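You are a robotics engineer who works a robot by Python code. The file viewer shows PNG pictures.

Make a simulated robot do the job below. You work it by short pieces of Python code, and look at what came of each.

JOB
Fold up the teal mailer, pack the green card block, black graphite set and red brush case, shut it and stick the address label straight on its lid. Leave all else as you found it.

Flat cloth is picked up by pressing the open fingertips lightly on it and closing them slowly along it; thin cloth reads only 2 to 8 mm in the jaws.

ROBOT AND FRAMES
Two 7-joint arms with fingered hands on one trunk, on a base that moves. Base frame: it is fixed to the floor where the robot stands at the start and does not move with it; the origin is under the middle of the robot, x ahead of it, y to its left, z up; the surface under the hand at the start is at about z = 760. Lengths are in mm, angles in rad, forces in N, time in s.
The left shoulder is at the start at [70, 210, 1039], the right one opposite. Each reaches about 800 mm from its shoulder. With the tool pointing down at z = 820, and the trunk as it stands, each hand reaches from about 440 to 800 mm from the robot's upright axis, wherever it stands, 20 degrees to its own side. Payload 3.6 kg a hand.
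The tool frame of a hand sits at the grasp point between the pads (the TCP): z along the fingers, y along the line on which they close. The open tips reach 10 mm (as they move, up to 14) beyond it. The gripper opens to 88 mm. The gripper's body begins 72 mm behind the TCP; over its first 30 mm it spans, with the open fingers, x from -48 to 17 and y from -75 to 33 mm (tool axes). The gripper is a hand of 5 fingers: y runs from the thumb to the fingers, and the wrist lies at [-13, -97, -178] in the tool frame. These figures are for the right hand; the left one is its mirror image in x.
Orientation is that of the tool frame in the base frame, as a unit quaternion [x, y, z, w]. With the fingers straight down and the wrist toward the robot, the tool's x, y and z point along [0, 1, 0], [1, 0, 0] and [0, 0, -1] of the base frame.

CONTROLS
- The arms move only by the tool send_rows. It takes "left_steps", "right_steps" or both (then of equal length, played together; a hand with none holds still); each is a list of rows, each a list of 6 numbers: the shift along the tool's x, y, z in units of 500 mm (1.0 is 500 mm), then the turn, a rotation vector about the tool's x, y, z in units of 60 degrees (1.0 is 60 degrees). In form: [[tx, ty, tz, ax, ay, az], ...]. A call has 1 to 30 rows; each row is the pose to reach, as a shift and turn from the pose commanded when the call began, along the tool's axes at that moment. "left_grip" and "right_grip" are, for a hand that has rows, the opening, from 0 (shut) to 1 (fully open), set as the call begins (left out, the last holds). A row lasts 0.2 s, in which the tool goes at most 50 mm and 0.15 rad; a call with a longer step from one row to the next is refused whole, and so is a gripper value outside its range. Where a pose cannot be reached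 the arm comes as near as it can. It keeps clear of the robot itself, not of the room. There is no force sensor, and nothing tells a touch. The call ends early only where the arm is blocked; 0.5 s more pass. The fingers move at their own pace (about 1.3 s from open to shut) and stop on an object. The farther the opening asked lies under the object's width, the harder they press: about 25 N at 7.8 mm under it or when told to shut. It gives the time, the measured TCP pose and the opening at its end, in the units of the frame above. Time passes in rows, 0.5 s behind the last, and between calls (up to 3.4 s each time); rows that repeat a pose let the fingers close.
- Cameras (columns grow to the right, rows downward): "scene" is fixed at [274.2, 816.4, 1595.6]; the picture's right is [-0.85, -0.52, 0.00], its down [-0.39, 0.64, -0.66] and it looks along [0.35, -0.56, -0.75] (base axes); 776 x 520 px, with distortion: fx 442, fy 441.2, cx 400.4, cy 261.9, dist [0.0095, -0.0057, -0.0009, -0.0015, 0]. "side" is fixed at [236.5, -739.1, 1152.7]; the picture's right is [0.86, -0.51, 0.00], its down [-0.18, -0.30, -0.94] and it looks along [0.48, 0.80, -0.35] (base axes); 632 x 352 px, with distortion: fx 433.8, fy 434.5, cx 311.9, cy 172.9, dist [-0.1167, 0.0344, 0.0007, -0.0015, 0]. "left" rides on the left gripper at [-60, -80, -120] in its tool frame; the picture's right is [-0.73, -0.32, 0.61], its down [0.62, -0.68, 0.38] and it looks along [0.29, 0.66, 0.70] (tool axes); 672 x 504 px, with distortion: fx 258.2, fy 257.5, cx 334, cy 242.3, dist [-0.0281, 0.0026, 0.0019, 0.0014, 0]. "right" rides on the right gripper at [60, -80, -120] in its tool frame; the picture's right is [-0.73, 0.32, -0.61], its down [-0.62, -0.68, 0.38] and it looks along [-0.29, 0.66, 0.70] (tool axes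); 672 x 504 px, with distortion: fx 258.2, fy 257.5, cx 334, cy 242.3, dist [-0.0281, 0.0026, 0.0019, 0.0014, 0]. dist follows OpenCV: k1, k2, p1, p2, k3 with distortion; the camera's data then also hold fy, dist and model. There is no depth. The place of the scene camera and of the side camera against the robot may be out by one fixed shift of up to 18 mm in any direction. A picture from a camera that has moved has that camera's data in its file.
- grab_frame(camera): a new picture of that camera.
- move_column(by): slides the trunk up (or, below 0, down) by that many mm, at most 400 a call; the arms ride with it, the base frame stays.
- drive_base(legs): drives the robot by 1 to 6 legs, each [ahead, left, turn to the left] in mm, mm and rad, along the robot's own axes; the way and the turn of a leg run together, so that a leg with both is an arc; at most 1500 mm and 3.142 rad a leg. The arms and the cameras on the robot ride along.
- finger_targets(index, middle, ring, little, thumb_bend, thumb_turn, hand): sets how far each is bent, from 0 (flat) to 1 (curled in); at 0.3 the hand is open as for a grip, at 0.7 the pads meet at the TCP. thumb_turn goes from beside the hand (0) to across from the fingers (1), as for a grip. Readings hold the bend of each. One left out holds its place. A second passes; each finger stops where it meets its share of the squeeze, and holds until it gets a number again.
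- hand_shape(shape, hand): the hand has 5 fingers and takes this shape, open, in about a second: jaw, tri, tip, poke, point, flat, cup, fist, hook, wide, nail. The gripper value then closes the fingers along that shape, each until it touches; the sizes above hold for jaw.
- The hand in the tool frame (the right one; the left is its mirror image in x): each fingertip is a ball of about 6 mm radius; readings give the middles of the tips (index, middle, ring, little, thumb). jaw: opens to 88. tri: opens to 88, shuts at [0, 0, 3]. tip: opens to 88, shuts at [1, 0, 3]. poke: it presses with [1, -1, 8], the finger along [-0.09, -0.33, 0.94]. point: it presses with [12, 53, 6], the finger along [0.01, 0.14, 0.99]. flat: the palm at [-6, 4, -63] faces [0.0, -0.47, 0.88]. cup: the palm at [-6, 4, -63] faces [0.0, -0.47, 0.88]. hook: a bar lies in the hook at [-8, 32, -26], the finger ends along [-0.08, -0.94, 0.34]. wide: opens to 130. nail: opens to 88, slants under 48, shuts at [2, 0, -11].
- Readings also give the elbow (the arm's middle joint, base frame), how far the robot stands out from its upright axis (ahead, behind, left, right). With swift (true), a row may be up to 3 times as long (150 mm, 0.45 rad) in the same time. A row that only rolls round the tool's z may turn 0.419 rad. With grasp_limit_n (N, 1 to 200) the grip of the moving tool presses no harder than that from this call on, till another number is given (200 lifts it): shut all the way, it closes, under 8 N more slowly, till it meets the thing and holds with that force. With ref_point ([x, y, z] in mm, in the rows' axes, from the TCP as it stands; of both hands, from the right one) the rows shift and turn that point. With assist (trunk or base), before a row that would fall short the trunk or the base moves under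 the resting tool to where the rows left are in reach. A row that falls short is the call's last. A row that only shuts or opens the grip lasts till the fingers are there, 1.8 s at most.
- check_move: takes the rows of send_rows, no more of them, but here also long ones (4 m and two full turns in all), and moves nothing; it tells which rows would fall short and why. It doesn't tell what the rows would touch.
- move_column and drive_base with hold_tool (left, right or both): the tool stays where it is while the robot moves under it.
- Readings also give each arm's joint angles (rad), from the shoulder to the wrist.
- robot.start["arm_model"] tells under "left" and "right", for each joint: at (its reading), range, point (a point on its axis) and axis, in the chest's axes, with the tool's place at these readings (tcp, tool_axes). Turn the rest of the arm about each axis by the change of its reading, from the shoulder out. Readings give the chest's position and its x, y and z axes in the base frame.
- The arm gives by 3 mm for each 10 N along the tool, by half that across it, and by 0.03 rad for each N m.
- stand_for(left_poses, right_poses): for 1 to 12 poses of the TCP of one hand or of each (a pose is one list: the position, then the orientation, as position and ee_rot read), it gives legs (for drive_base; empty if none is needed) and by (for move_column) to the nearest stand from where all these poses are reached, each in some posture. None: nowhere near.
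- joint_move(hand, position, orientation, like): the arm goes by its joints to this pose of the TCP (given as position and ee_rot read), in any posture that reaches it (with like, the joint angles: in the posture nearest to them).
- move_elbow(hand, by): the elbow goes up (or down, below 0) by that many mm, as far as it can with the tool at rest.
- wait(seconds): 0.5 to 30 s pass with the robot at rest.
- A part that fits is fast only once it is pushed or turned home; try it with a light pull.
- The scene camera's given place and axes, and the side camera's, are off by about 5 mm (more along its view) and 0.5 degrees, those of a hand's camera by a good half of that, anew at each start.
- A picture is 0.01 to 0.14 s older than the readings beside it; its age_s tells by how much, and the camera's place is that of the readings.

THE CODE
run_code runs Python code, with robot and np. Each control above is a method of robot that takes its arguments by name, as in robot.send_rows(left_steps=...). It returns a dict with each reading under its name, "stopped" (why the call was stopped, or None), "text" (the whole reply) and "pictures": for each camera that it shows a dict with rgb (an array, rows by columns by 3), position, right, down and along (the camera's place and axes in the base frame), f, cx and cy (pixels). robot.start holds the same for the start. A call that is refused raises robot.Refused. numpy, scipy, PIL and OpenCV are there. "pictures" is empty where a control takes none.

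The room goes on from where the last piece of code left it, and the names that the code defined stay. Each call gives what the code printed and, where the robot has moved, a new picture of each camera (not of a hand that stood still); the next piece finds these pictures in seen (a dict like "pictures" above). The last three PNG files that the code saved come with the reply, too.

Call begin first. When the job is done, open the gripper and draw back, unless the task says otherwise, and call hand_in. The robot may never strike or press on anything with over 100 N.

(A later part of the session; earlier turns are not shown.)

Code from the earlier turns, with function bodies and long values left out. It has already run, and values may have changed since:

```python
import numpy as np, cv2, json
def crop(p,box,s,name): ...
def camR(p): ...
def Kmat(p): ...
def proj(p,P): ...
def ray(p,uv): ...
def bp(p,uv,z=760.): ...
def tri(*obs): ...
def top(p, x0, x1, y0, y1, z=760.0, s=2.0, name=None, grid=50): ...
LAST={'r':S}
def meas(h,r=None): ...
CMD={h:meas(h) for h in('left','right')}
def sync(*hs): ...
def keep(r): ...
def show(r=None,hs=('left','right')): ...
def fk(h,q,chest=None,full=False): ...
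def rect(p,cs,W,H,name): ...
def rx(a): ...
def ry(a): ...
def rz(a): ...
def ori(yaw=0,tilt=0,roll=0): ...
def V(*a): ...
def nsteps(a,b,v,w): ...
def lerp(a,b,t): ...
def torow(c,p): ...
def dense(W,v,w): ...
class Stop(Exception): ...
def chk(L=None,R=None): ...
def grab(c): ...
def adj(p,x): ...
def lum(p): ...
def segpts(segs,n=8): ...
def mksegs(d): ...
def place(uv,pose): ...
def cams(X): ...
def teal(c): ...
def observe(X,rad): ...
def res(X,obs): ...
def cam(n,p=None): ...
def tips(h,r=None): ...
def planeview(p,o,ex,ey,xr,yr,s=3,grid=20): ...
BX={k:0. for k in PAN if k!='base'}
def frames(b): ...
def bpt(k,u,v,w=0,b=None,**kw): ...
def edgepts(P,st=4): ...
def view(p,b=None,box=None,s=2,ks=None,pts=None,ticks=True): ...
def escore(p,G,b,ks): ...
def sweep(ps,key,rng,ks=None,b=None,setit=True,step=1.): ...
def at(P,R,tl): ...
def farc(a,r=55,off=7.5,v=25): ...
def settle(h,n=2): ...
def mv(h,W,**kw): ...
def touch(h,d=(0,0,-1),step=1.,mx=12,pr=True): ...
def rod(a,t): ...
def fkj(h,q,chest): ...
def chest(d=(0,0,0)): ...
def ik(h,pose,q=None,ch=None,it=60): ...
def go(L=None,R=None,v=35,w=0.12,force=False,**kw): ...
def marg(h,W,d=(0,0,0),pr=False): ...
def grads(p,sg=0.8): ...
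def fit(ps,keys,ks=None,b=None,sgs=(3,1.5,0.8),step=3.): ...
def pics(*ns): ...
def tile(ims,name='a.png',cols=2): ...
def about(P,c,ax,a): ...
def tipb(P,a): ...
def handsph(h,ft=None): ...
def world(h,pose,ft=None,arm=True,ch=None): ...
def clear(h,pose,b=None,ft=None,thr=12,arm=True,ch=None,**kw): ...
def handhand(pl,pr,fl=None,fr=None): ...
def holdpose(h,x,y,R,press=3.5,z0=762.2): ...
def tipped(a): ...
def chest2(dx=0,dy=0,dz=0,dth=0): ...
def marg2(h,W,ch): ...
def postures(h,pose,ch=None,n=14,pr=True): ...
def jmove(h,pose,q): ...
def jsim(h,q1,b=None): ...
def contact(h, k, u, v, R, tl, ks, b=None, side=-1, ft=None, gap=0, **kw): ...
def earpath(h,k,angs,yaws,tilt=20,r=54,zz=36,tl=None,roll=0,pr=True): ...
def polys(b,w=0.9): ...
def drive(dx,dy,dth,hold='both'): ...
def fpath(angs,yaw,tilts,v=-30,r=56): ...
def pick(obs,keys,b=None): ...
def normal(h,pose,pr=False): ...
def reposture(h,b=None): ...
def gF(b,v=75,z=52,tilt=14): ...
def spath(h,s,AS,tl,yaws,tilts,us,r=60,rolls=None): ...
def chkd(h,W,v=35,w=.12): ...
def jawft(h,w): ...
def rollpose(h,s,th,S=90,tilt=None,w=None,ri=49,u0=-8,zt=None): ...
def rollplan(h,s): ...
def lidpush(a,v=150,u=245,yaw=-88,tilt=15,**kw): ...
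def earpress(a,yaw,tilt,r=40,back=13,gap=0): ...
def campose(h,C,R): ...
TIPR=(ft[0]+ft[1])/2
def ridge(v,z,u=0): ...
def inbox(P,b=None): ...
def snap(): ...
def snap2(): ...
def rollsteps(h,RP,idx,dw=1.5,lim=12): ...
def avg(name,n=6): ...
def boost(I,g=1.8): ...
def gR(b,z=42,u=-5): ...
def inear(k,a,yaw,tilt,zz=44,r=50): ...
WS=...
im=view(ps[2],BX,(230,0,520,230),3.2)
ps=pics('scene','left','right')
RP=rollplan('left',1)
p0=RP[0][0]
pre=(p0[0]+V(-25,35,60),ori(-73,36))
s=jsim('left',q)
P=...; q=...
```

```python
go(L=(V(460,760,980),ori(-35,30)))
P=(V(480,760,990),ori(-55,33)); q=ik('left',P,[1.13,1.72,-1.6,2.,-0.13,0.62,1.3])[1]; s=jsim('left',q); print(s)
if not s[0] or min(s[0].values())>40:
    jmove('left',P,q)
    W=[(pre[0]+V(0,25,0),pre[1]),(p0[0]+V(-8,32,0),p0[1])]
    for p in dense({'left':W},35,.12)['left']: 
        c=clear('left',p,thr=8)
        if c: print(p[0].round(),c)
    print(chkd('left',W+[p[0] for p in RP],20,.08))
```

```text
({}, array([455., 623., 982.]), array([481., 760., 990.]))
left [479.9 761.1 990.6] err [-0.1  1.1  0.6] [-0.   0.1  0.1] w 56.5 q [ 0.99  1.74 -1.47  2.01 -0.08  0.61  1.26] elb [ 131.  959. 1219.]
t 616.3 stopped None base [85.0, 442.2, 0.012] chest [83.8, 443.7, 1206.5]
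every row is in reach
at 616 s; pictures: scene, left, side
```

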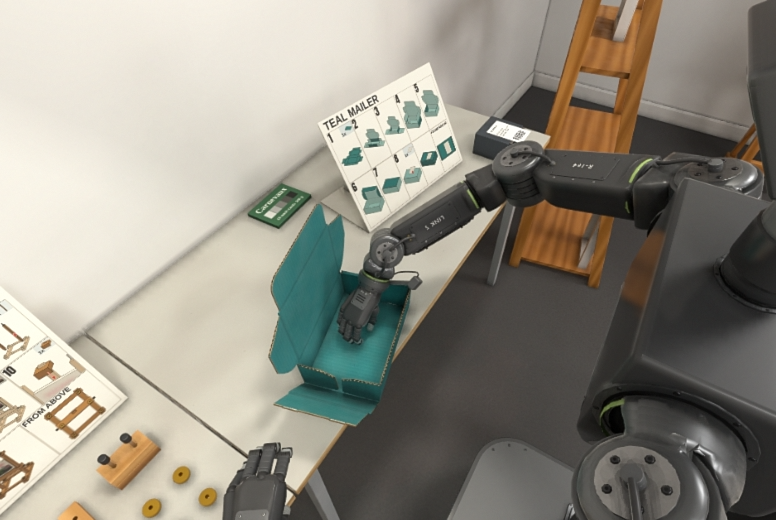

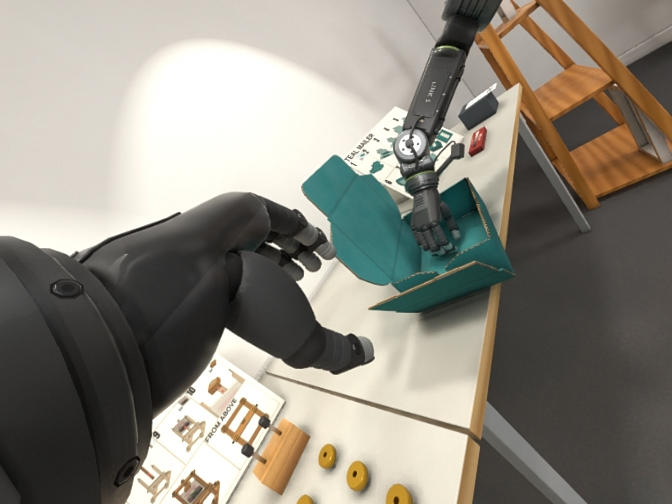

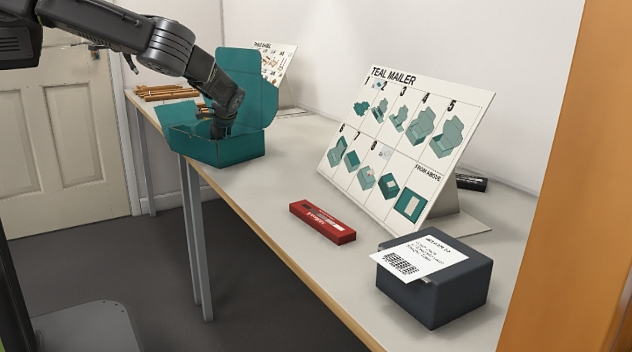

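```python
go(L=W,v=25)
go(L=[p[0] for p in RP[:8]],v=7,w=.05,quiet=False)
ps=pics('scene','left','right'); BX.update(RP[7][2]); show(hs=['right'])
b={**BX}; print(fit(ps,['x','y','yaw','B','F'],ks=['base','SL','F','B','lid','SR'],b=b,sgs=(1.5,.8)))
tile([view(ps[2],None,(230,0,520,230),3.2),view(ps[1],BX,(200,100,520,400),2.6)])
```

```text
left [566.  535.2 841.1] err [-1.3  2.   2.3] [-0.1 -0.1  0. ] w 56.0 q [ 1.15  0.86 -1.81  1.62 -0.27  0.36  1.31] elb [ 348.  870. 1109.]
t 626.5 stopped None base [85.0, 442.2, 0.012] chest [84.5, 443.5, 1207.1]
right [606.  420.7 772.4] err [0.3 2.4 7.7] [ 0.   0.  -0.1] w 32.5 q [ 1.16  0.41 -1.77  1.19 -1.22  0.63  2.16] elb [ 424.  140. 1082.]
t 626.5 stopped None base [85.0, 442.2, 0.012] chest [84.5, 443.5, 1207.1]
{'x': 602.9, 'y': 442.3, 'yaw': 17.0, 'B': 86.7, 'F': 87.7}
at 626 s; pictures: scene, left, side, a.png
```

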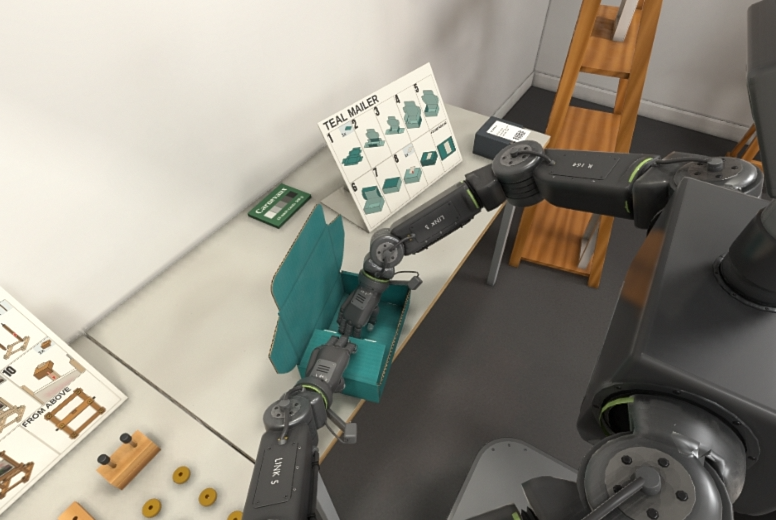

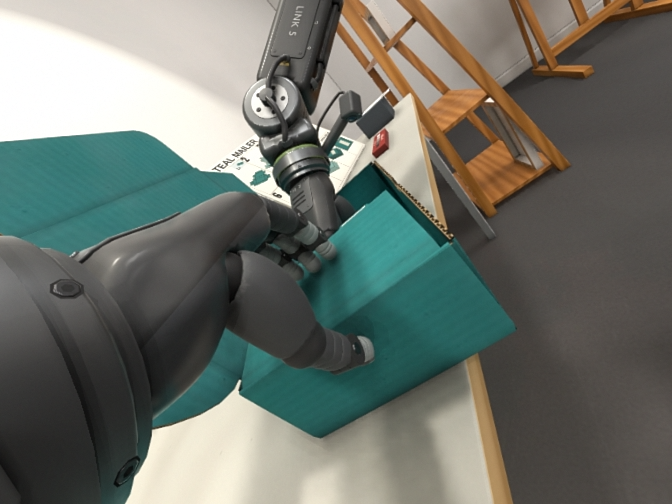

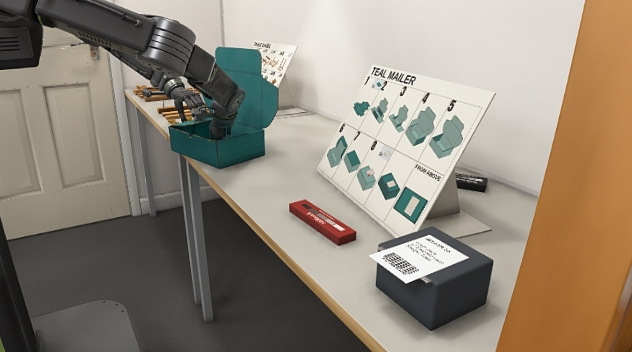

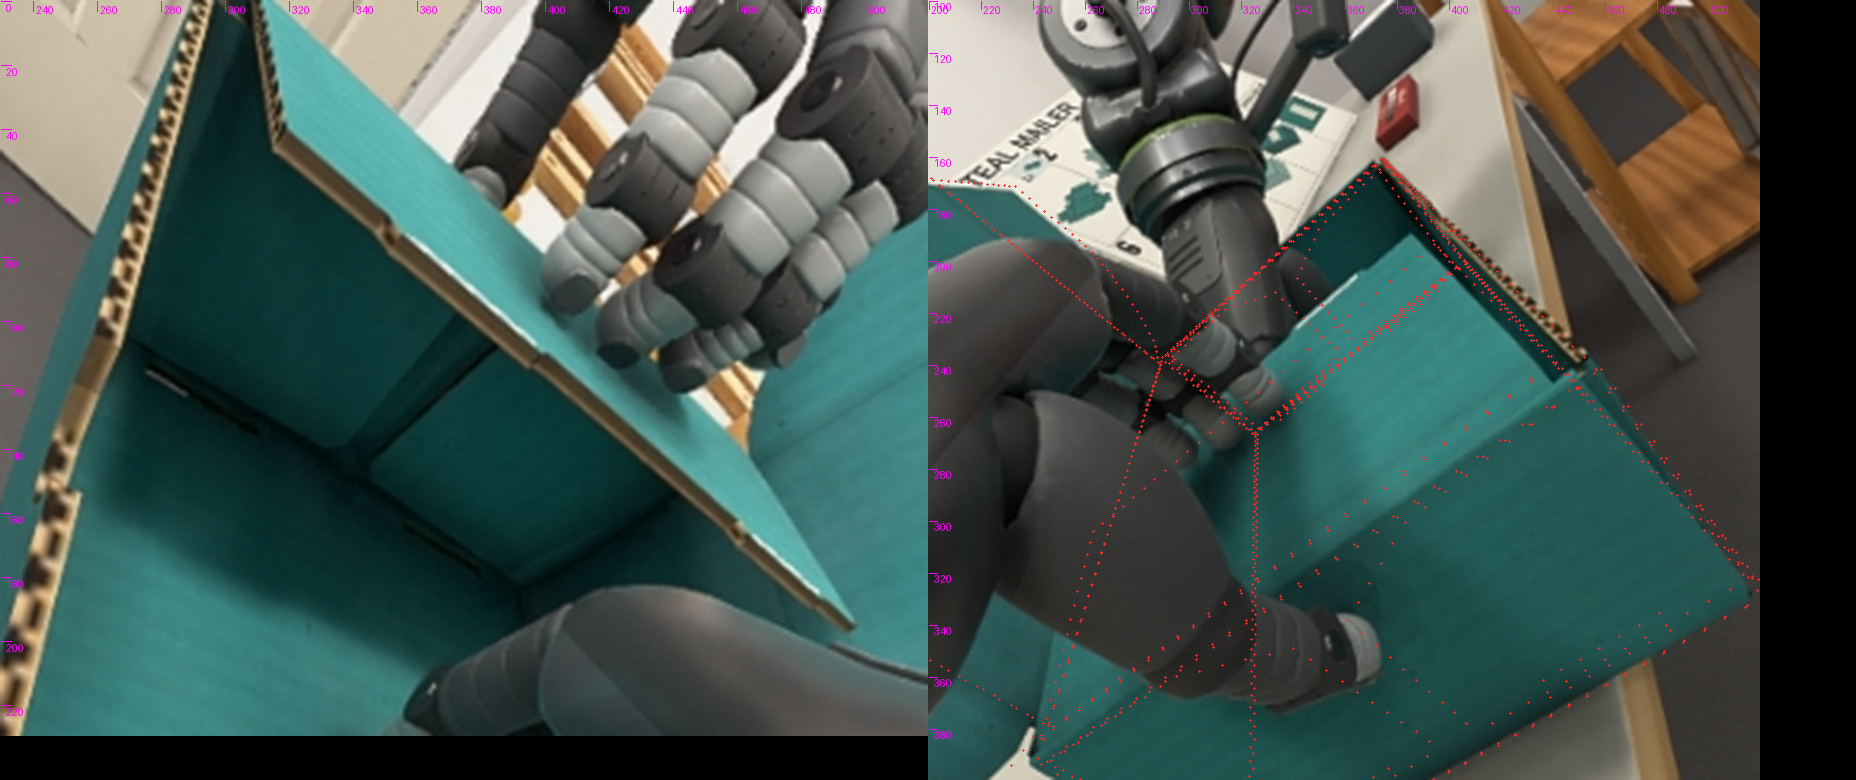

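```python
BX.update(x=603.2,y=441.5,yaw=16.9)
RP=rollplan('left',1)
ims=[]
for idx in ([8,9],[10,11,12]):
    rollsteps('left',RP,idx)
    ps=pics('left','right'); ims+=[view(ps[1],None,(250,0,500,220),3.5),view(ps[0],None,(220,100,520,380),2.6)]
    if LAST['r']['left_grip_width']>RP[idx[-1]][1]+7: break
tile(ims)
```

```text
8 53 56.2 [ 0.  -1.1 -0. ] [0.45, 0.45, 0.45, 0.45, 0.44, 0.99]
9 49 53.8 [ 1.  -1.8 -0.2] [0.46, 0.47, 0.47, 0.48, 0.45, 0.99]
10 44 45.4 [ 0.3 -0.9  0.3] [0.49, 0.49, 0.49, 0.5, 0.49, 1.0]
11 38 39.6 [-0.3 -1.1  0.5] [0.51, 0.52, 0.52, 0.53, 0.52, 1.0]
12 30 27.5 [-0.5 -0.9  2.1] [0.57, 0.57, 0.58, 0.6, 0.59, 1.0]
at 632 s; pictures: scene, left, side, a.png
```

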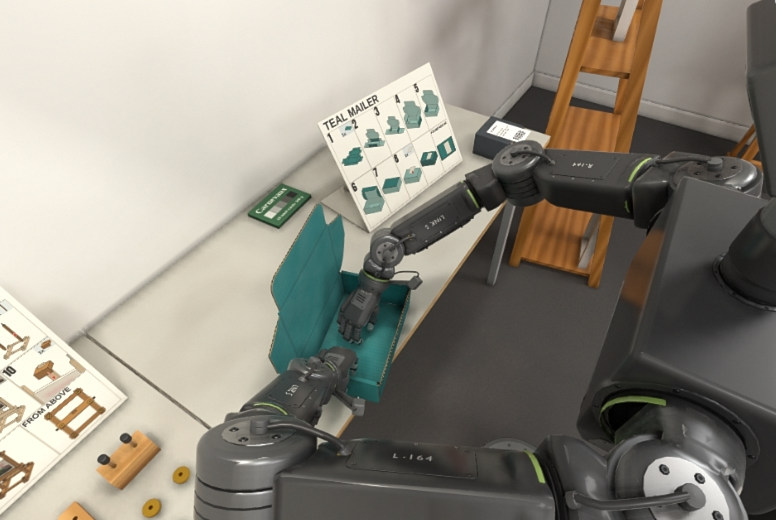

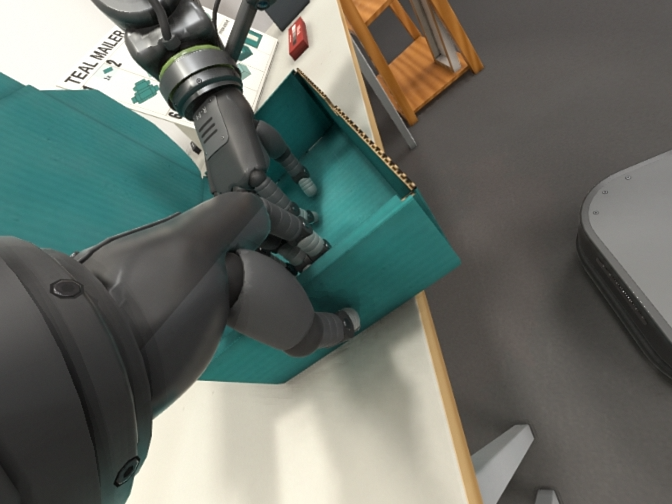

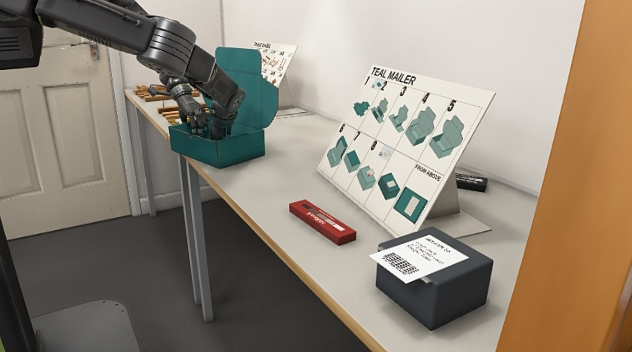

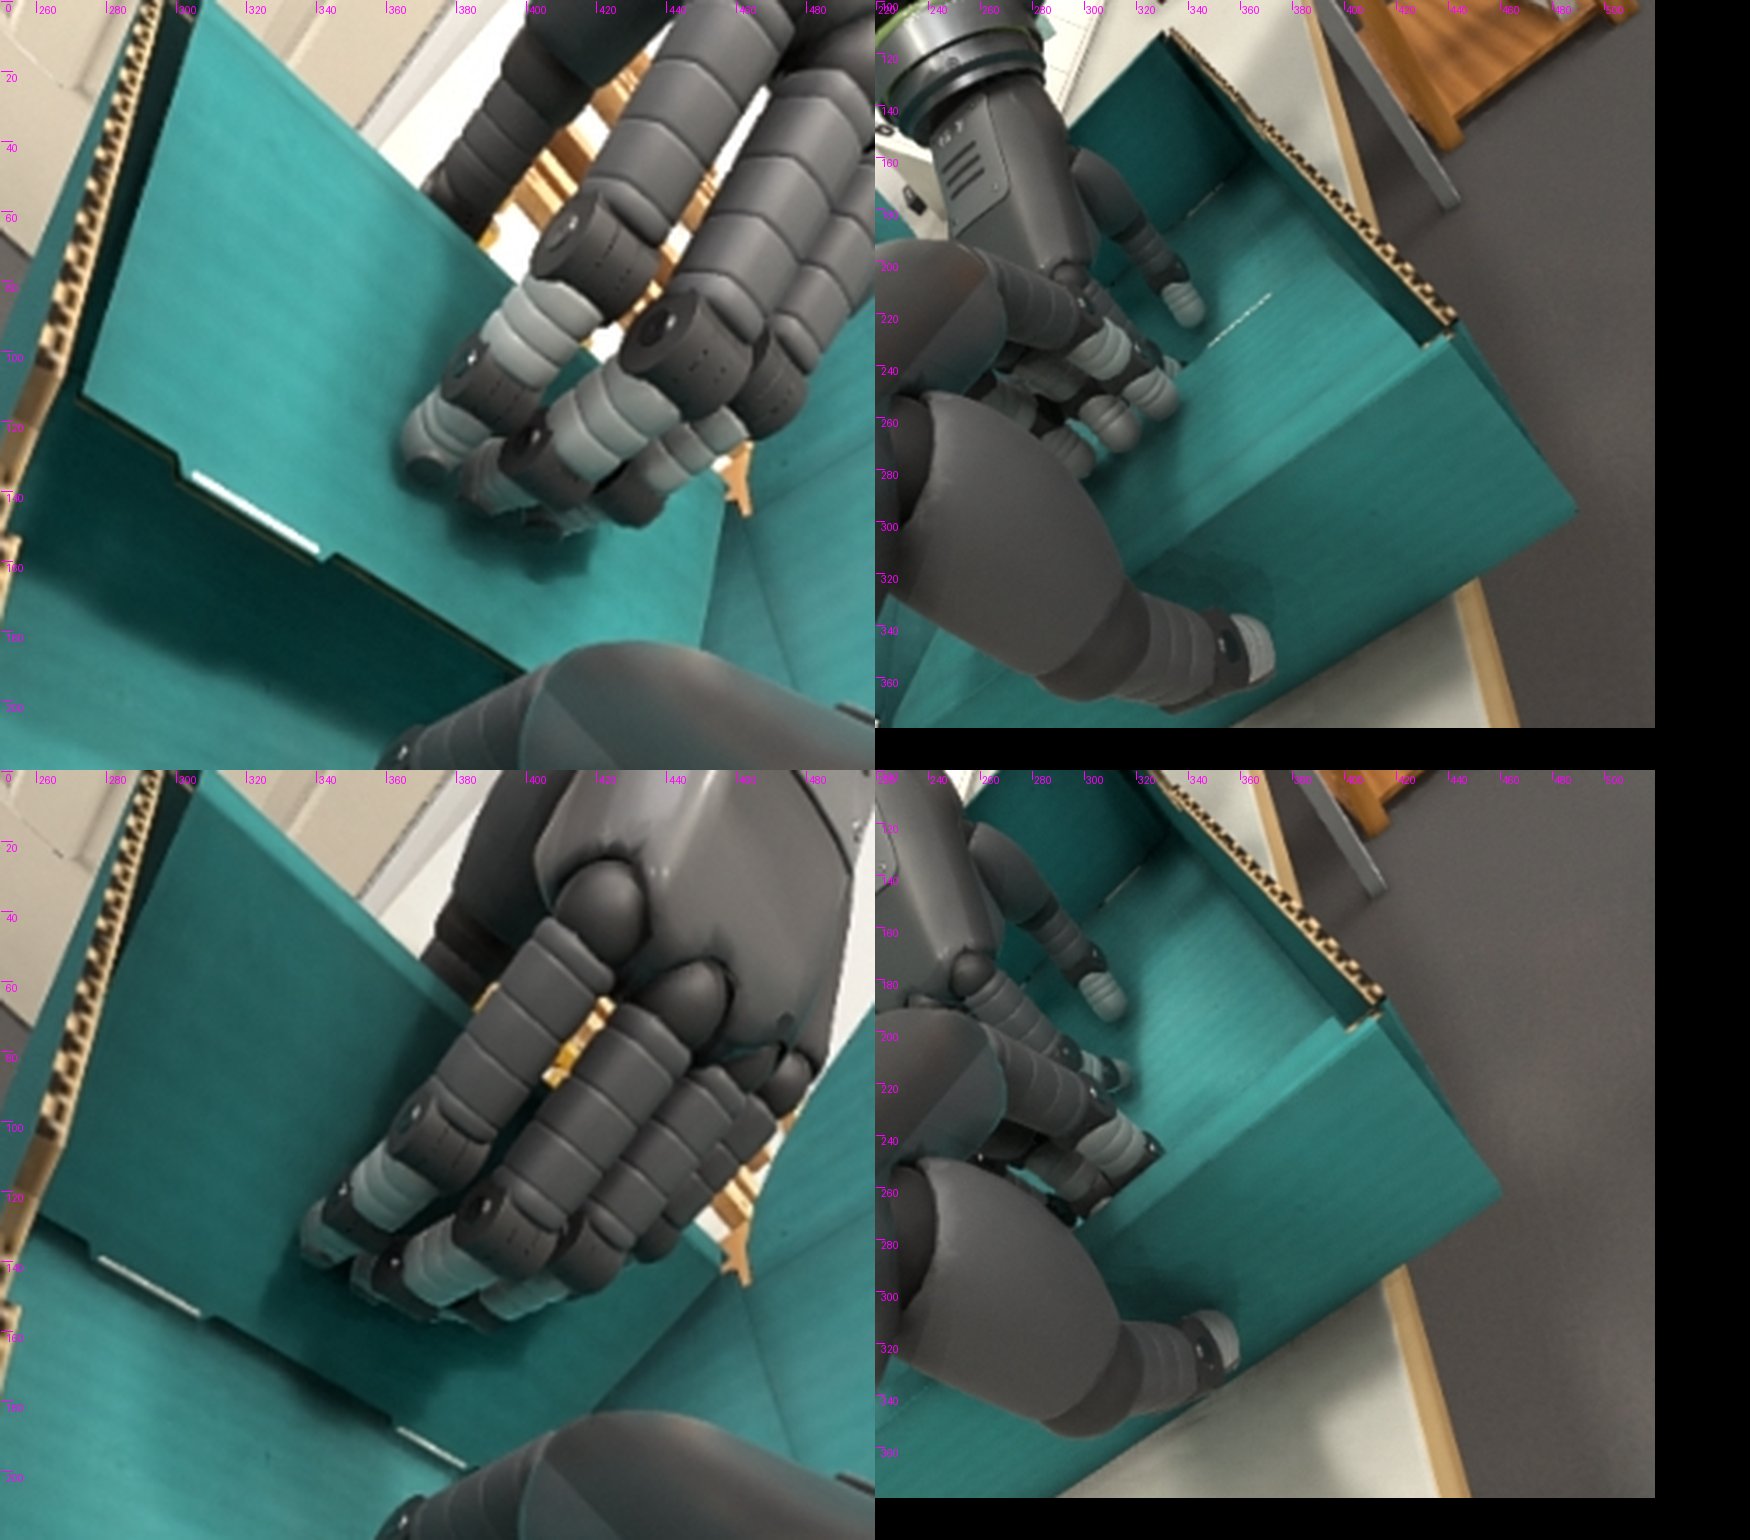

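```python
RL=ori(BX['yaw']-90,0); ims=[]
for v,z,w,l in ((112,36,21,20),(115,36,13,22),(117.5,36,6,24)):
    r=go(L=(bpt('base',-8,v,z),RL),v=2,lg=w/88,lim=l); settle('left',2)
    print(LAST['r']['left_grip_width'],(meas('left')[0]-CMD['left'][0]).round(1),LAST['r']['left_bend'])
ps=pics('left','right'); ims+=[view(ps[1],None,(250,60,420,200),5),view(ps[0],None,(280,130,470,320),3.6)]
tile(ims)
```

```text
22.2 [-0.6 -2.4  1. ] [0.59, 0.59, 0.58, 0.64, 0.61, 1.0]
19.0 [ 1.3 -3.4  1.1] [0.6, 0.6, 0.6, 0.65, 0.63, 1.0]
18.5 [ 0.5 -4.1  0.3] [0.6, 0.6, 0.61, 0.65, 0.63, 1.0]
at 638 s; pictures: scene, left, side, a.png
```

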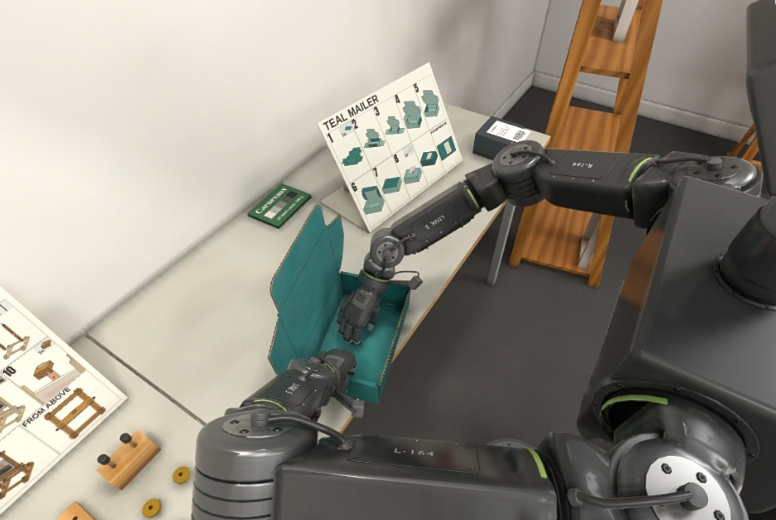

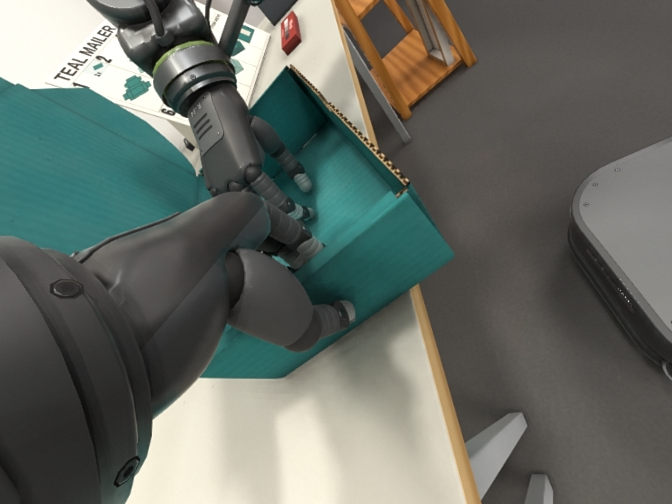

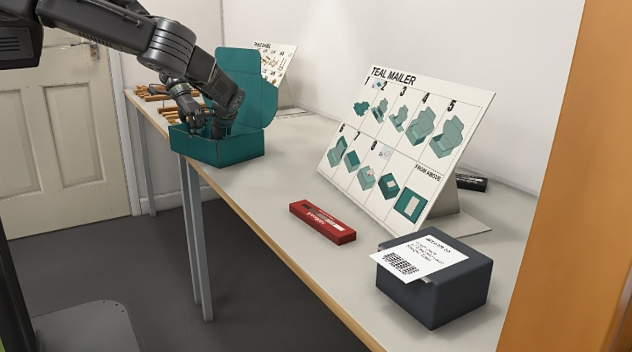

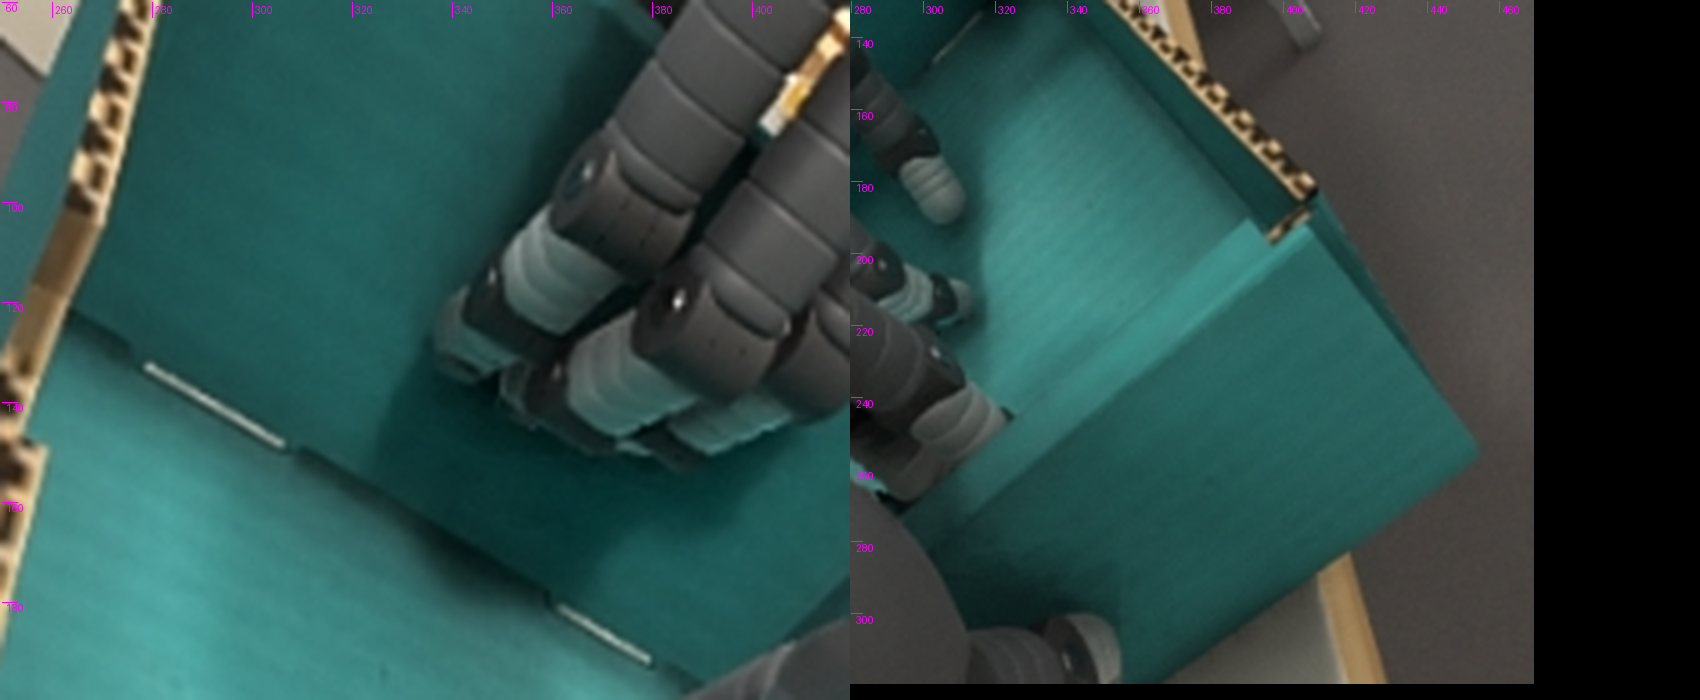

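```python
ims=[]
for v,z,w,l in ((114.5,38.5,6,24),(115.5,40.5,6,24)):
    r=go(L=(bpt('base',-8,v,z),RL),v=2,lg=w/88,lim=l); settle('left',3)
    print(LAST['r']['left_grip_width'],(meas('left')[0]-CMD['left'][0]).round(1),LAST['r']['left_bend'])
    if LAST['r']['left_grip_width']<11: break
ps=pics('left','right'); ims+=[view(ps[1],None,(250,60,420,200),5),view(ps[0],None,(280,130,470,320),3.6)]
tile(ims)
```

```text
16.9 [-0.1  0.1 -1.8] [0.63, 0.63, 0.63, 0.67, 0.63, 1.0]
8.4 [ 0.4  0.9 -1.7] [0.68, 0.67, 0.65, 0.67, 0.67, 1.0]
at 641 s; pictures: scene, left, side, a.png
```

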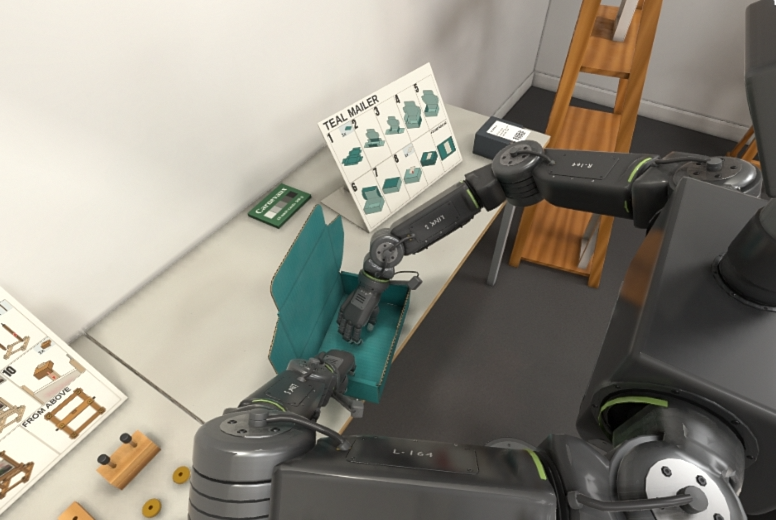

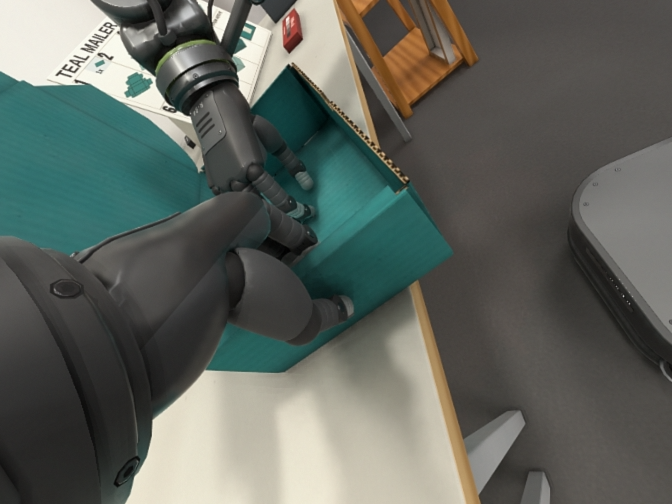

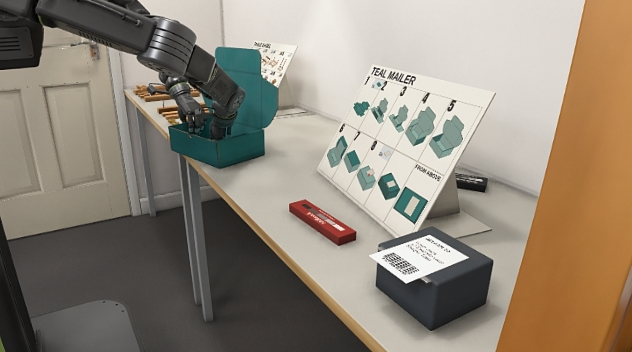

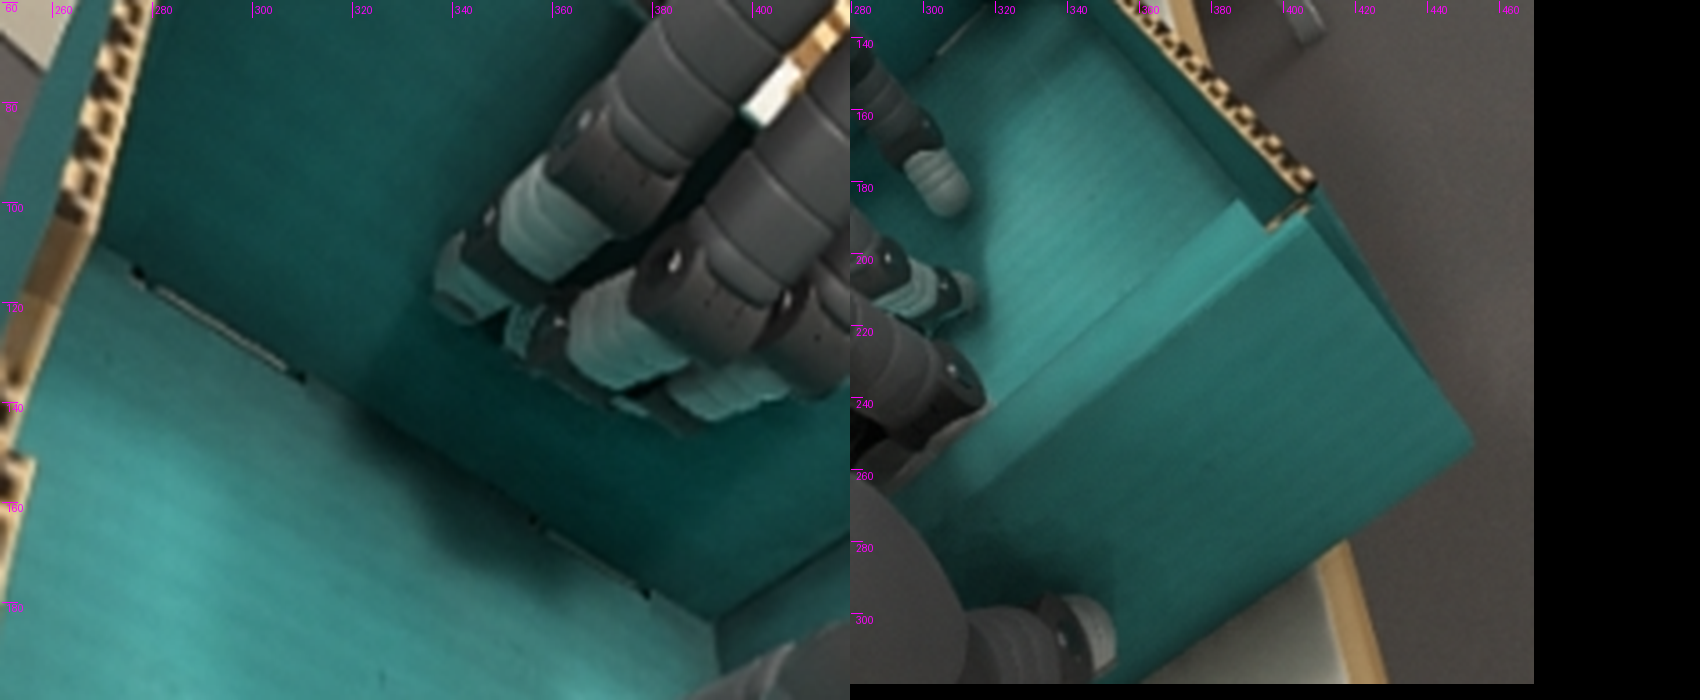

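```python
ims=[]
for v,z,w,l in ((117.5,35,0,18),(117.5,28,0,7),(117.5,25,0,4),(117,25,13,4),(116,26,28,5)):
    r=go(L=(bpt('base',-8,v,z),RL),v=2,lg=w/88,lim=l); settle('left',3)
    print(LAST['r']['left_grip_width'],(meas('left')[0]-CMD['left'][0]).round(1),LAST['r']['left_bend'])
    if z<26.5:
        ps=pics('left','right'); ims+=[view(ps[1],None,(260,90,400,195),6)]
ims+=[view(ps[0],None,(280,130,470,320),3.3)]
tile(ims)
```

```text
6.8 [ 0.  -2.1  2.5] [0.69, 0.68, 0.67, 0.68, 0.68, 1.0]
9.2 [ 1.8 -2.   5.1] [0.68, 0.69, 0.67, 0.68, 0.66, 1.0]
8.2 [ 1.9 -0.7  3.6] [0.67, 0.67, 0.67, 0.68, 0.67, 1.0]
11.2 [ 1.2 -0.4  1. ] [0.64, 0.64, 0.64, 0.66, 0.66, 1.0]
27.4 [ 0.2 -0.8  1.1] [0.57, 0.57, 0.57, 0.58, 0.58, 1.0]
at 650 s; pictures: scene, left, side, a.png
```

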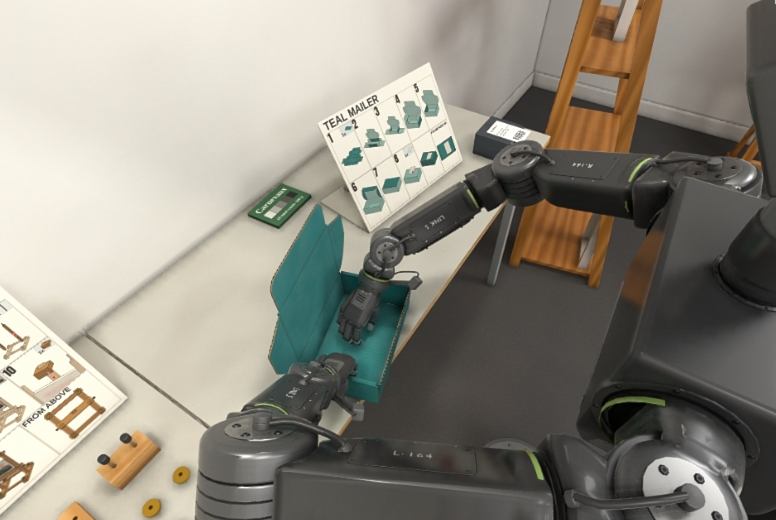

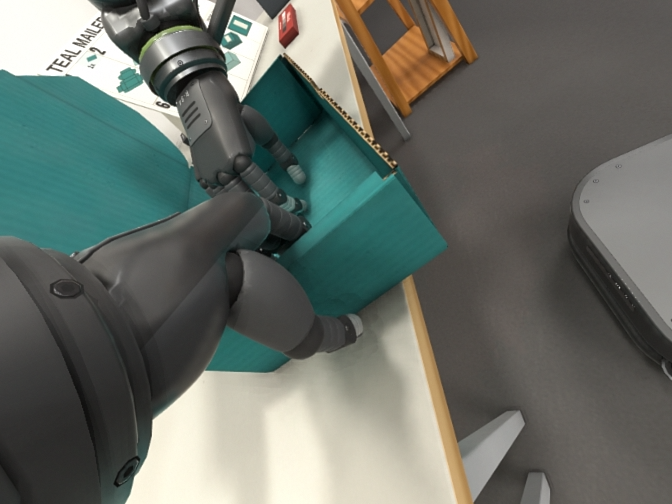

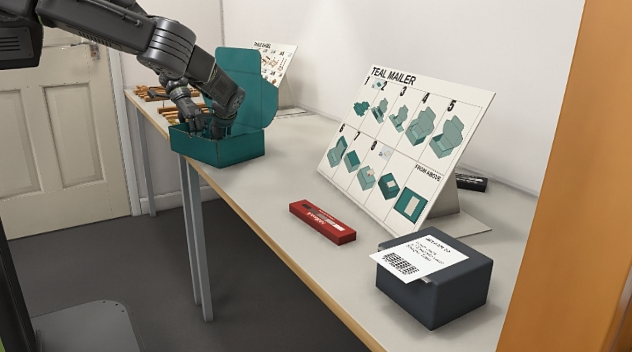

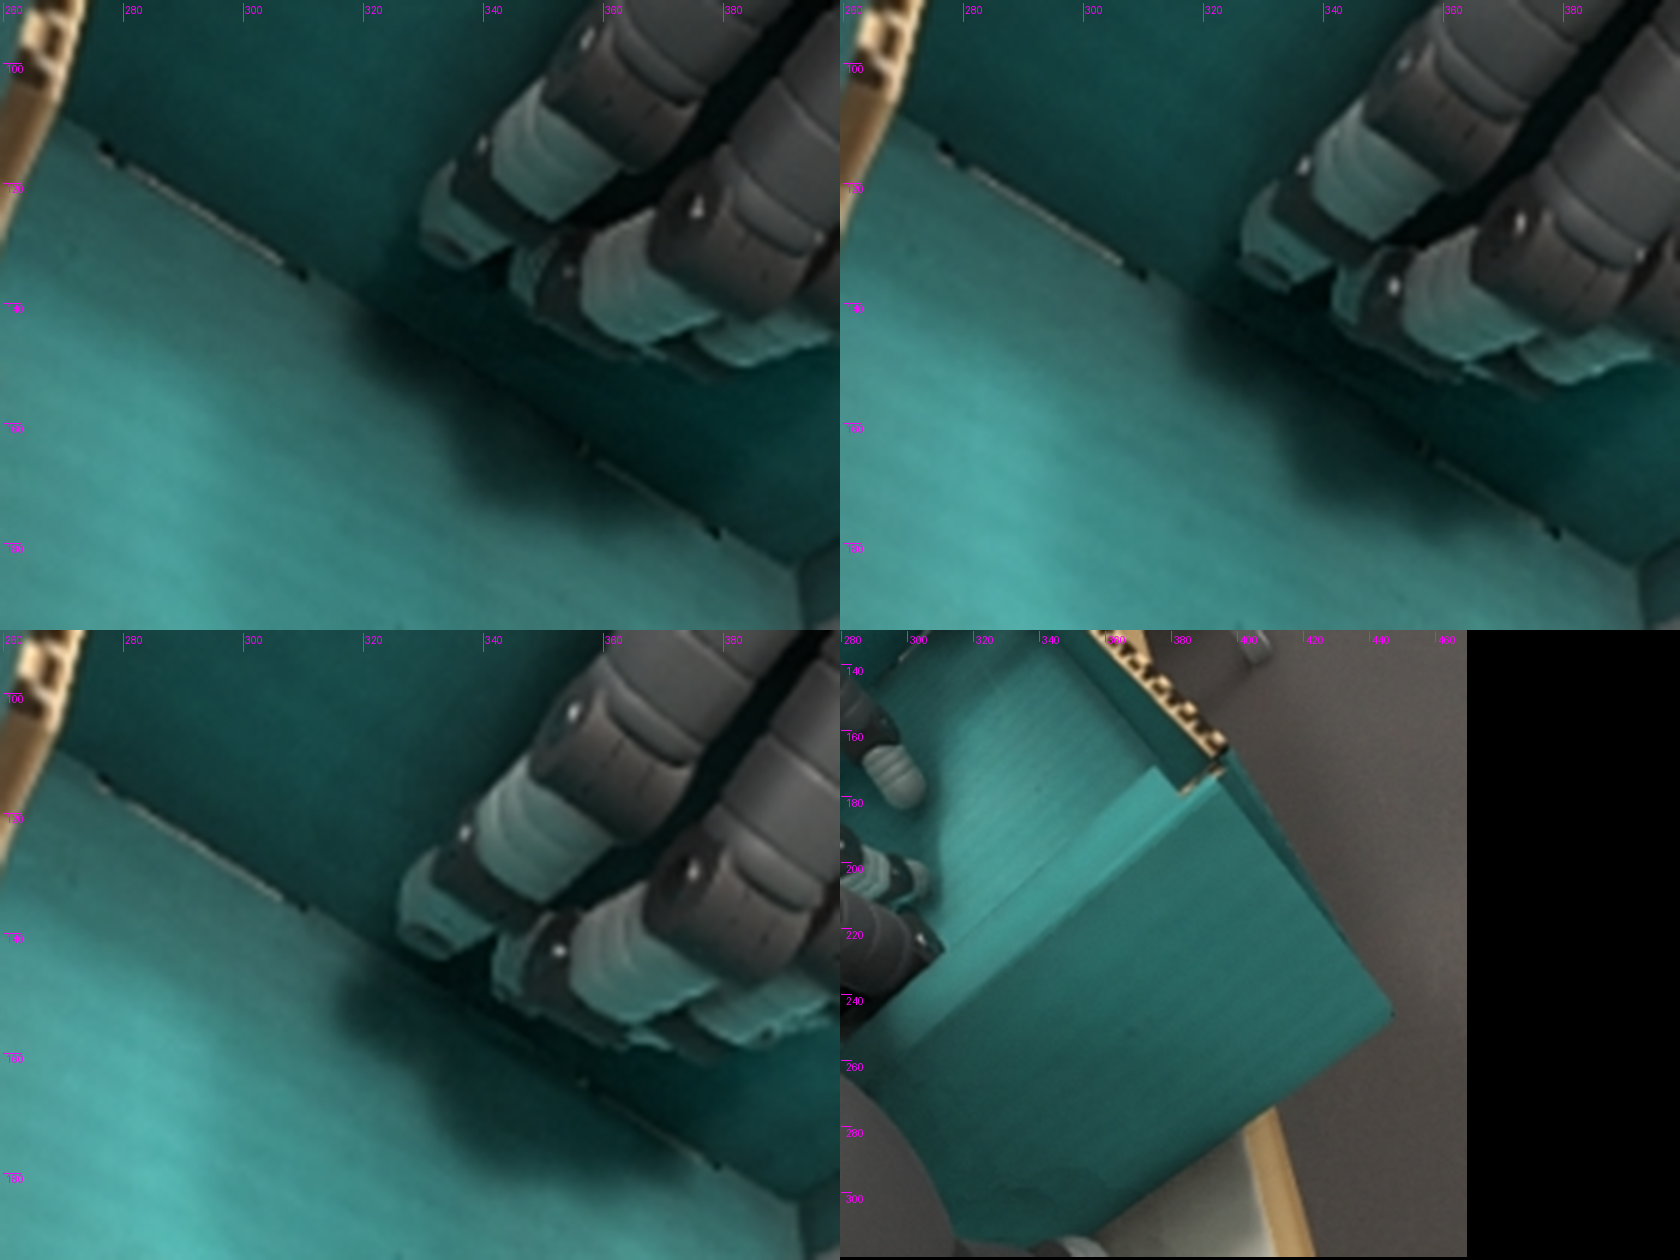

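```python
BX.update(SL=90,TL=82,IL=98)
go(L=(bpt('base',-8,117,105),RL),v=15,lg=0.5)
TIPL=TIPR*V(-1,1,1); RRL=ori(BX['yaw']-90,0)
def ridgeL(v,z,u=0): return at(bpt('base',u,v,z),RRL,TIPL)
ps=pics('left','right','scene'); print(fit(ps,['x','y','yaw','B','F'],ks=['base','SL','F','B','lid','SR','TL'],sgs=(1.5,.8)))
go(L=[ridgeL(116.5,100),ridgeL(116.5,85)],v=15); go(L=ridgeL(116.5,76),v=4); settle('left',2)
print((meas('left')[0]-CMD['left'][0]).round(1),inbox(tips('left')).round(1)[:3].tolist())
p1=pics('right')[0]
go(L=ridgeL(118,130),v=12); p2=pics('right')[0]
tile([view(p,None,(260,90,400,195),6) for p in (p1,p2)])
S=bpt('base',-50,115,-1); print(S)
for C,yw,tl in [(V(440,560,700),-15,75),(V(450,570,690),-15,70),(V(440,600,700),-30,75),(V(430,600,715),-30,70)]:
    P=campose('left',C,ori(yw,tl)); ft=P[0]+P[1].apply(np.array(LAST['r']['left_fingertips']))
    print(P[0].round(),ft.round()[[0,4]].tolist(),clear('left',P,thr=25),[round(o[0],2) for o in postures('left',P,pr=False)][:3])
```

```text
{'x': 603.3, 'y': 441.4, 'yaw': 16.9, 'B': 87.5, 'F': 88.4}
[ 0.9 -1.2  4.6] [[-6.7, 116.1, 82.7], [6.3, 114.9, 81.9], [21.3, 114.7, 85.1]]
[522.13293637 536.93857929 760.6       ]
[587. 583. 746.] [[595.0, 576.0, 771.0], [583.0, 584.0, 717.0]] {'thumb:table': -10, 'palm:table': -6, 'index:SL': 3, 'index:eBL': 5, 'index:table': 5, 'middle:table': 6, 'index:base': 7, 'ring:table': 7, 'little:table': 7} [np.float64(0.37), np.float64(0.32), np.float64(0.22)]
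[601. 592. 724.] [[610.0, 584.0, 748.0], [594.0, 594.0, 696.0]] {'palm:table': -15, 'thumb:table': -12, 'little:table': -9, 'index:table': -6, 'ring:table': -6, 'middle:table': -6, 'index:base': 11, 'index:SL': 11, 'index:eBL': 15} [np.float64(0.42), np.float64(0.35), np.float64(0.24)]
[588. 584. 746.] [[594.0, 575.0, 771.0], [584.0, 586.0, 717.0]] {'palm:table': -15, 'thumb:table': -12, 'index:SL': 2, 'index:eBL': 5, 'index:table': 5, 'middle:table': 6, 'index:base': 7, 'ring:table': 7, 'little:table': 7} [np.float64(0.26), np.float64(0.24), np.float64(0.17)]
[581. 582. 749.] [[589.0, 572.0, 773.0], [575.0, 586.0, 721.0]] {'thumb:table': -10, 'palm:table': -9, 'index:SL': 1, 'index:eBL': 3, 'index:base': 7, 'index:table': 7, 'index:IL': 8, 'middle:table': 8, 'middle:SL': 9} [np.float64(0.46), np.float64(0.44), np.float64(0.38)]
at 655 s; pictures: scene, left, side, a.png
```

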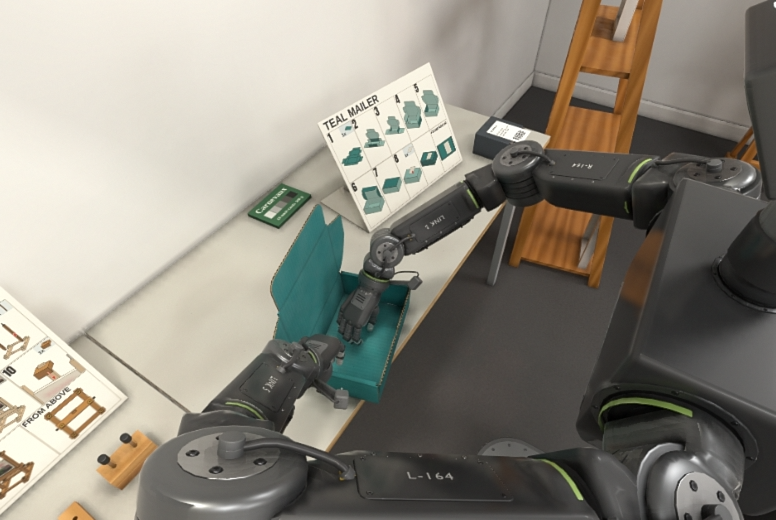

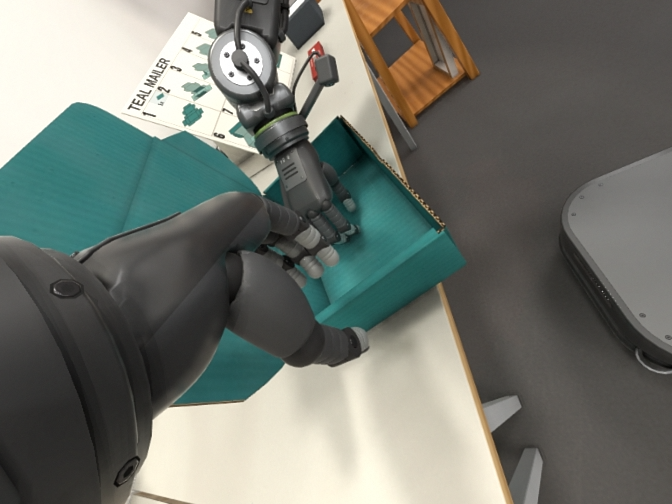

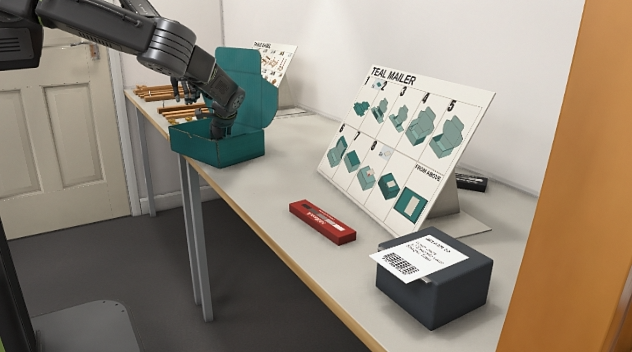

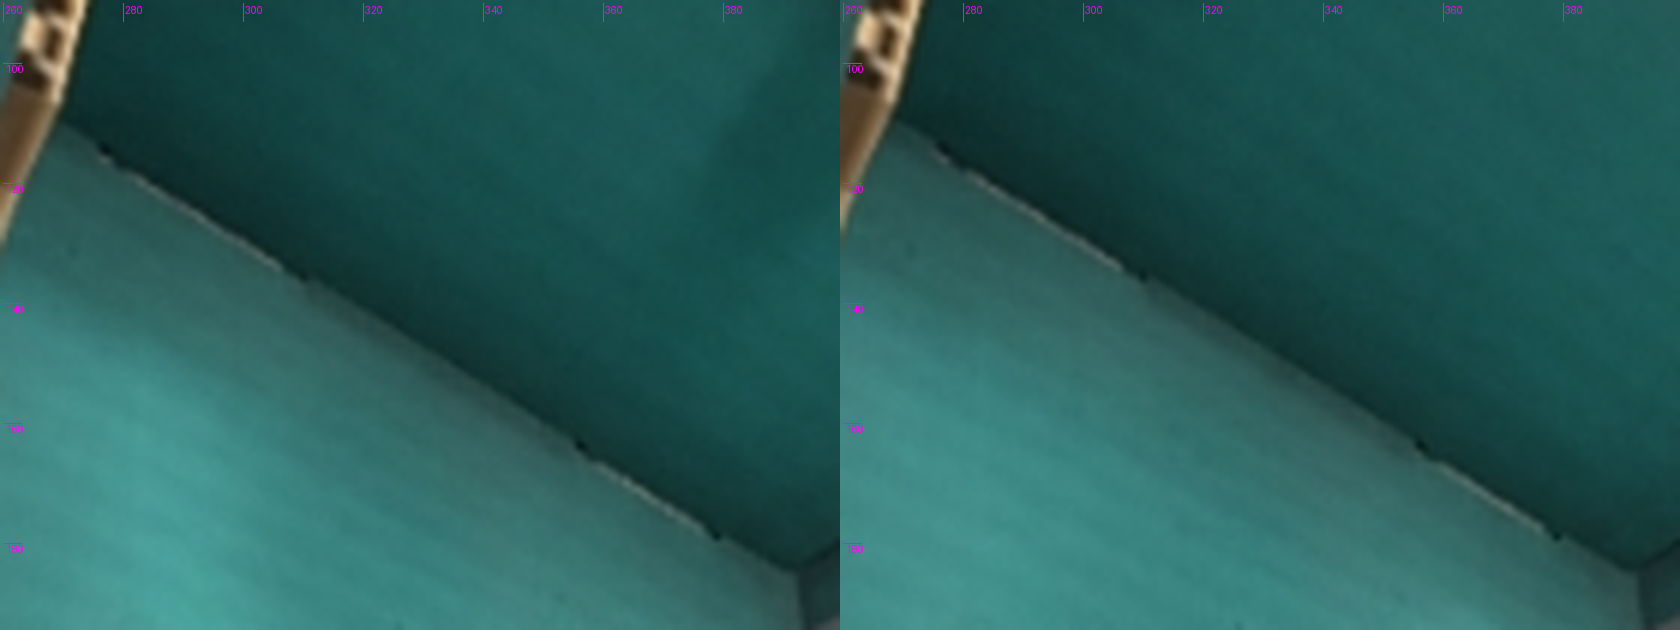

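```python
p=avg('right',4); pl=avg('left',4)
print(inbox(p['position']))
tile([boost(view(p,None,(360,465,420,500),15,ticks=False)),boost(view(p,None,(265,105,325,140),15,ticks=False)),boost(view(pl,None,(330,140,390,175),15,ticks=False))])
```

```text
[-90.9 -72.6 129.1]
at 655 s; pictures: a.png
```

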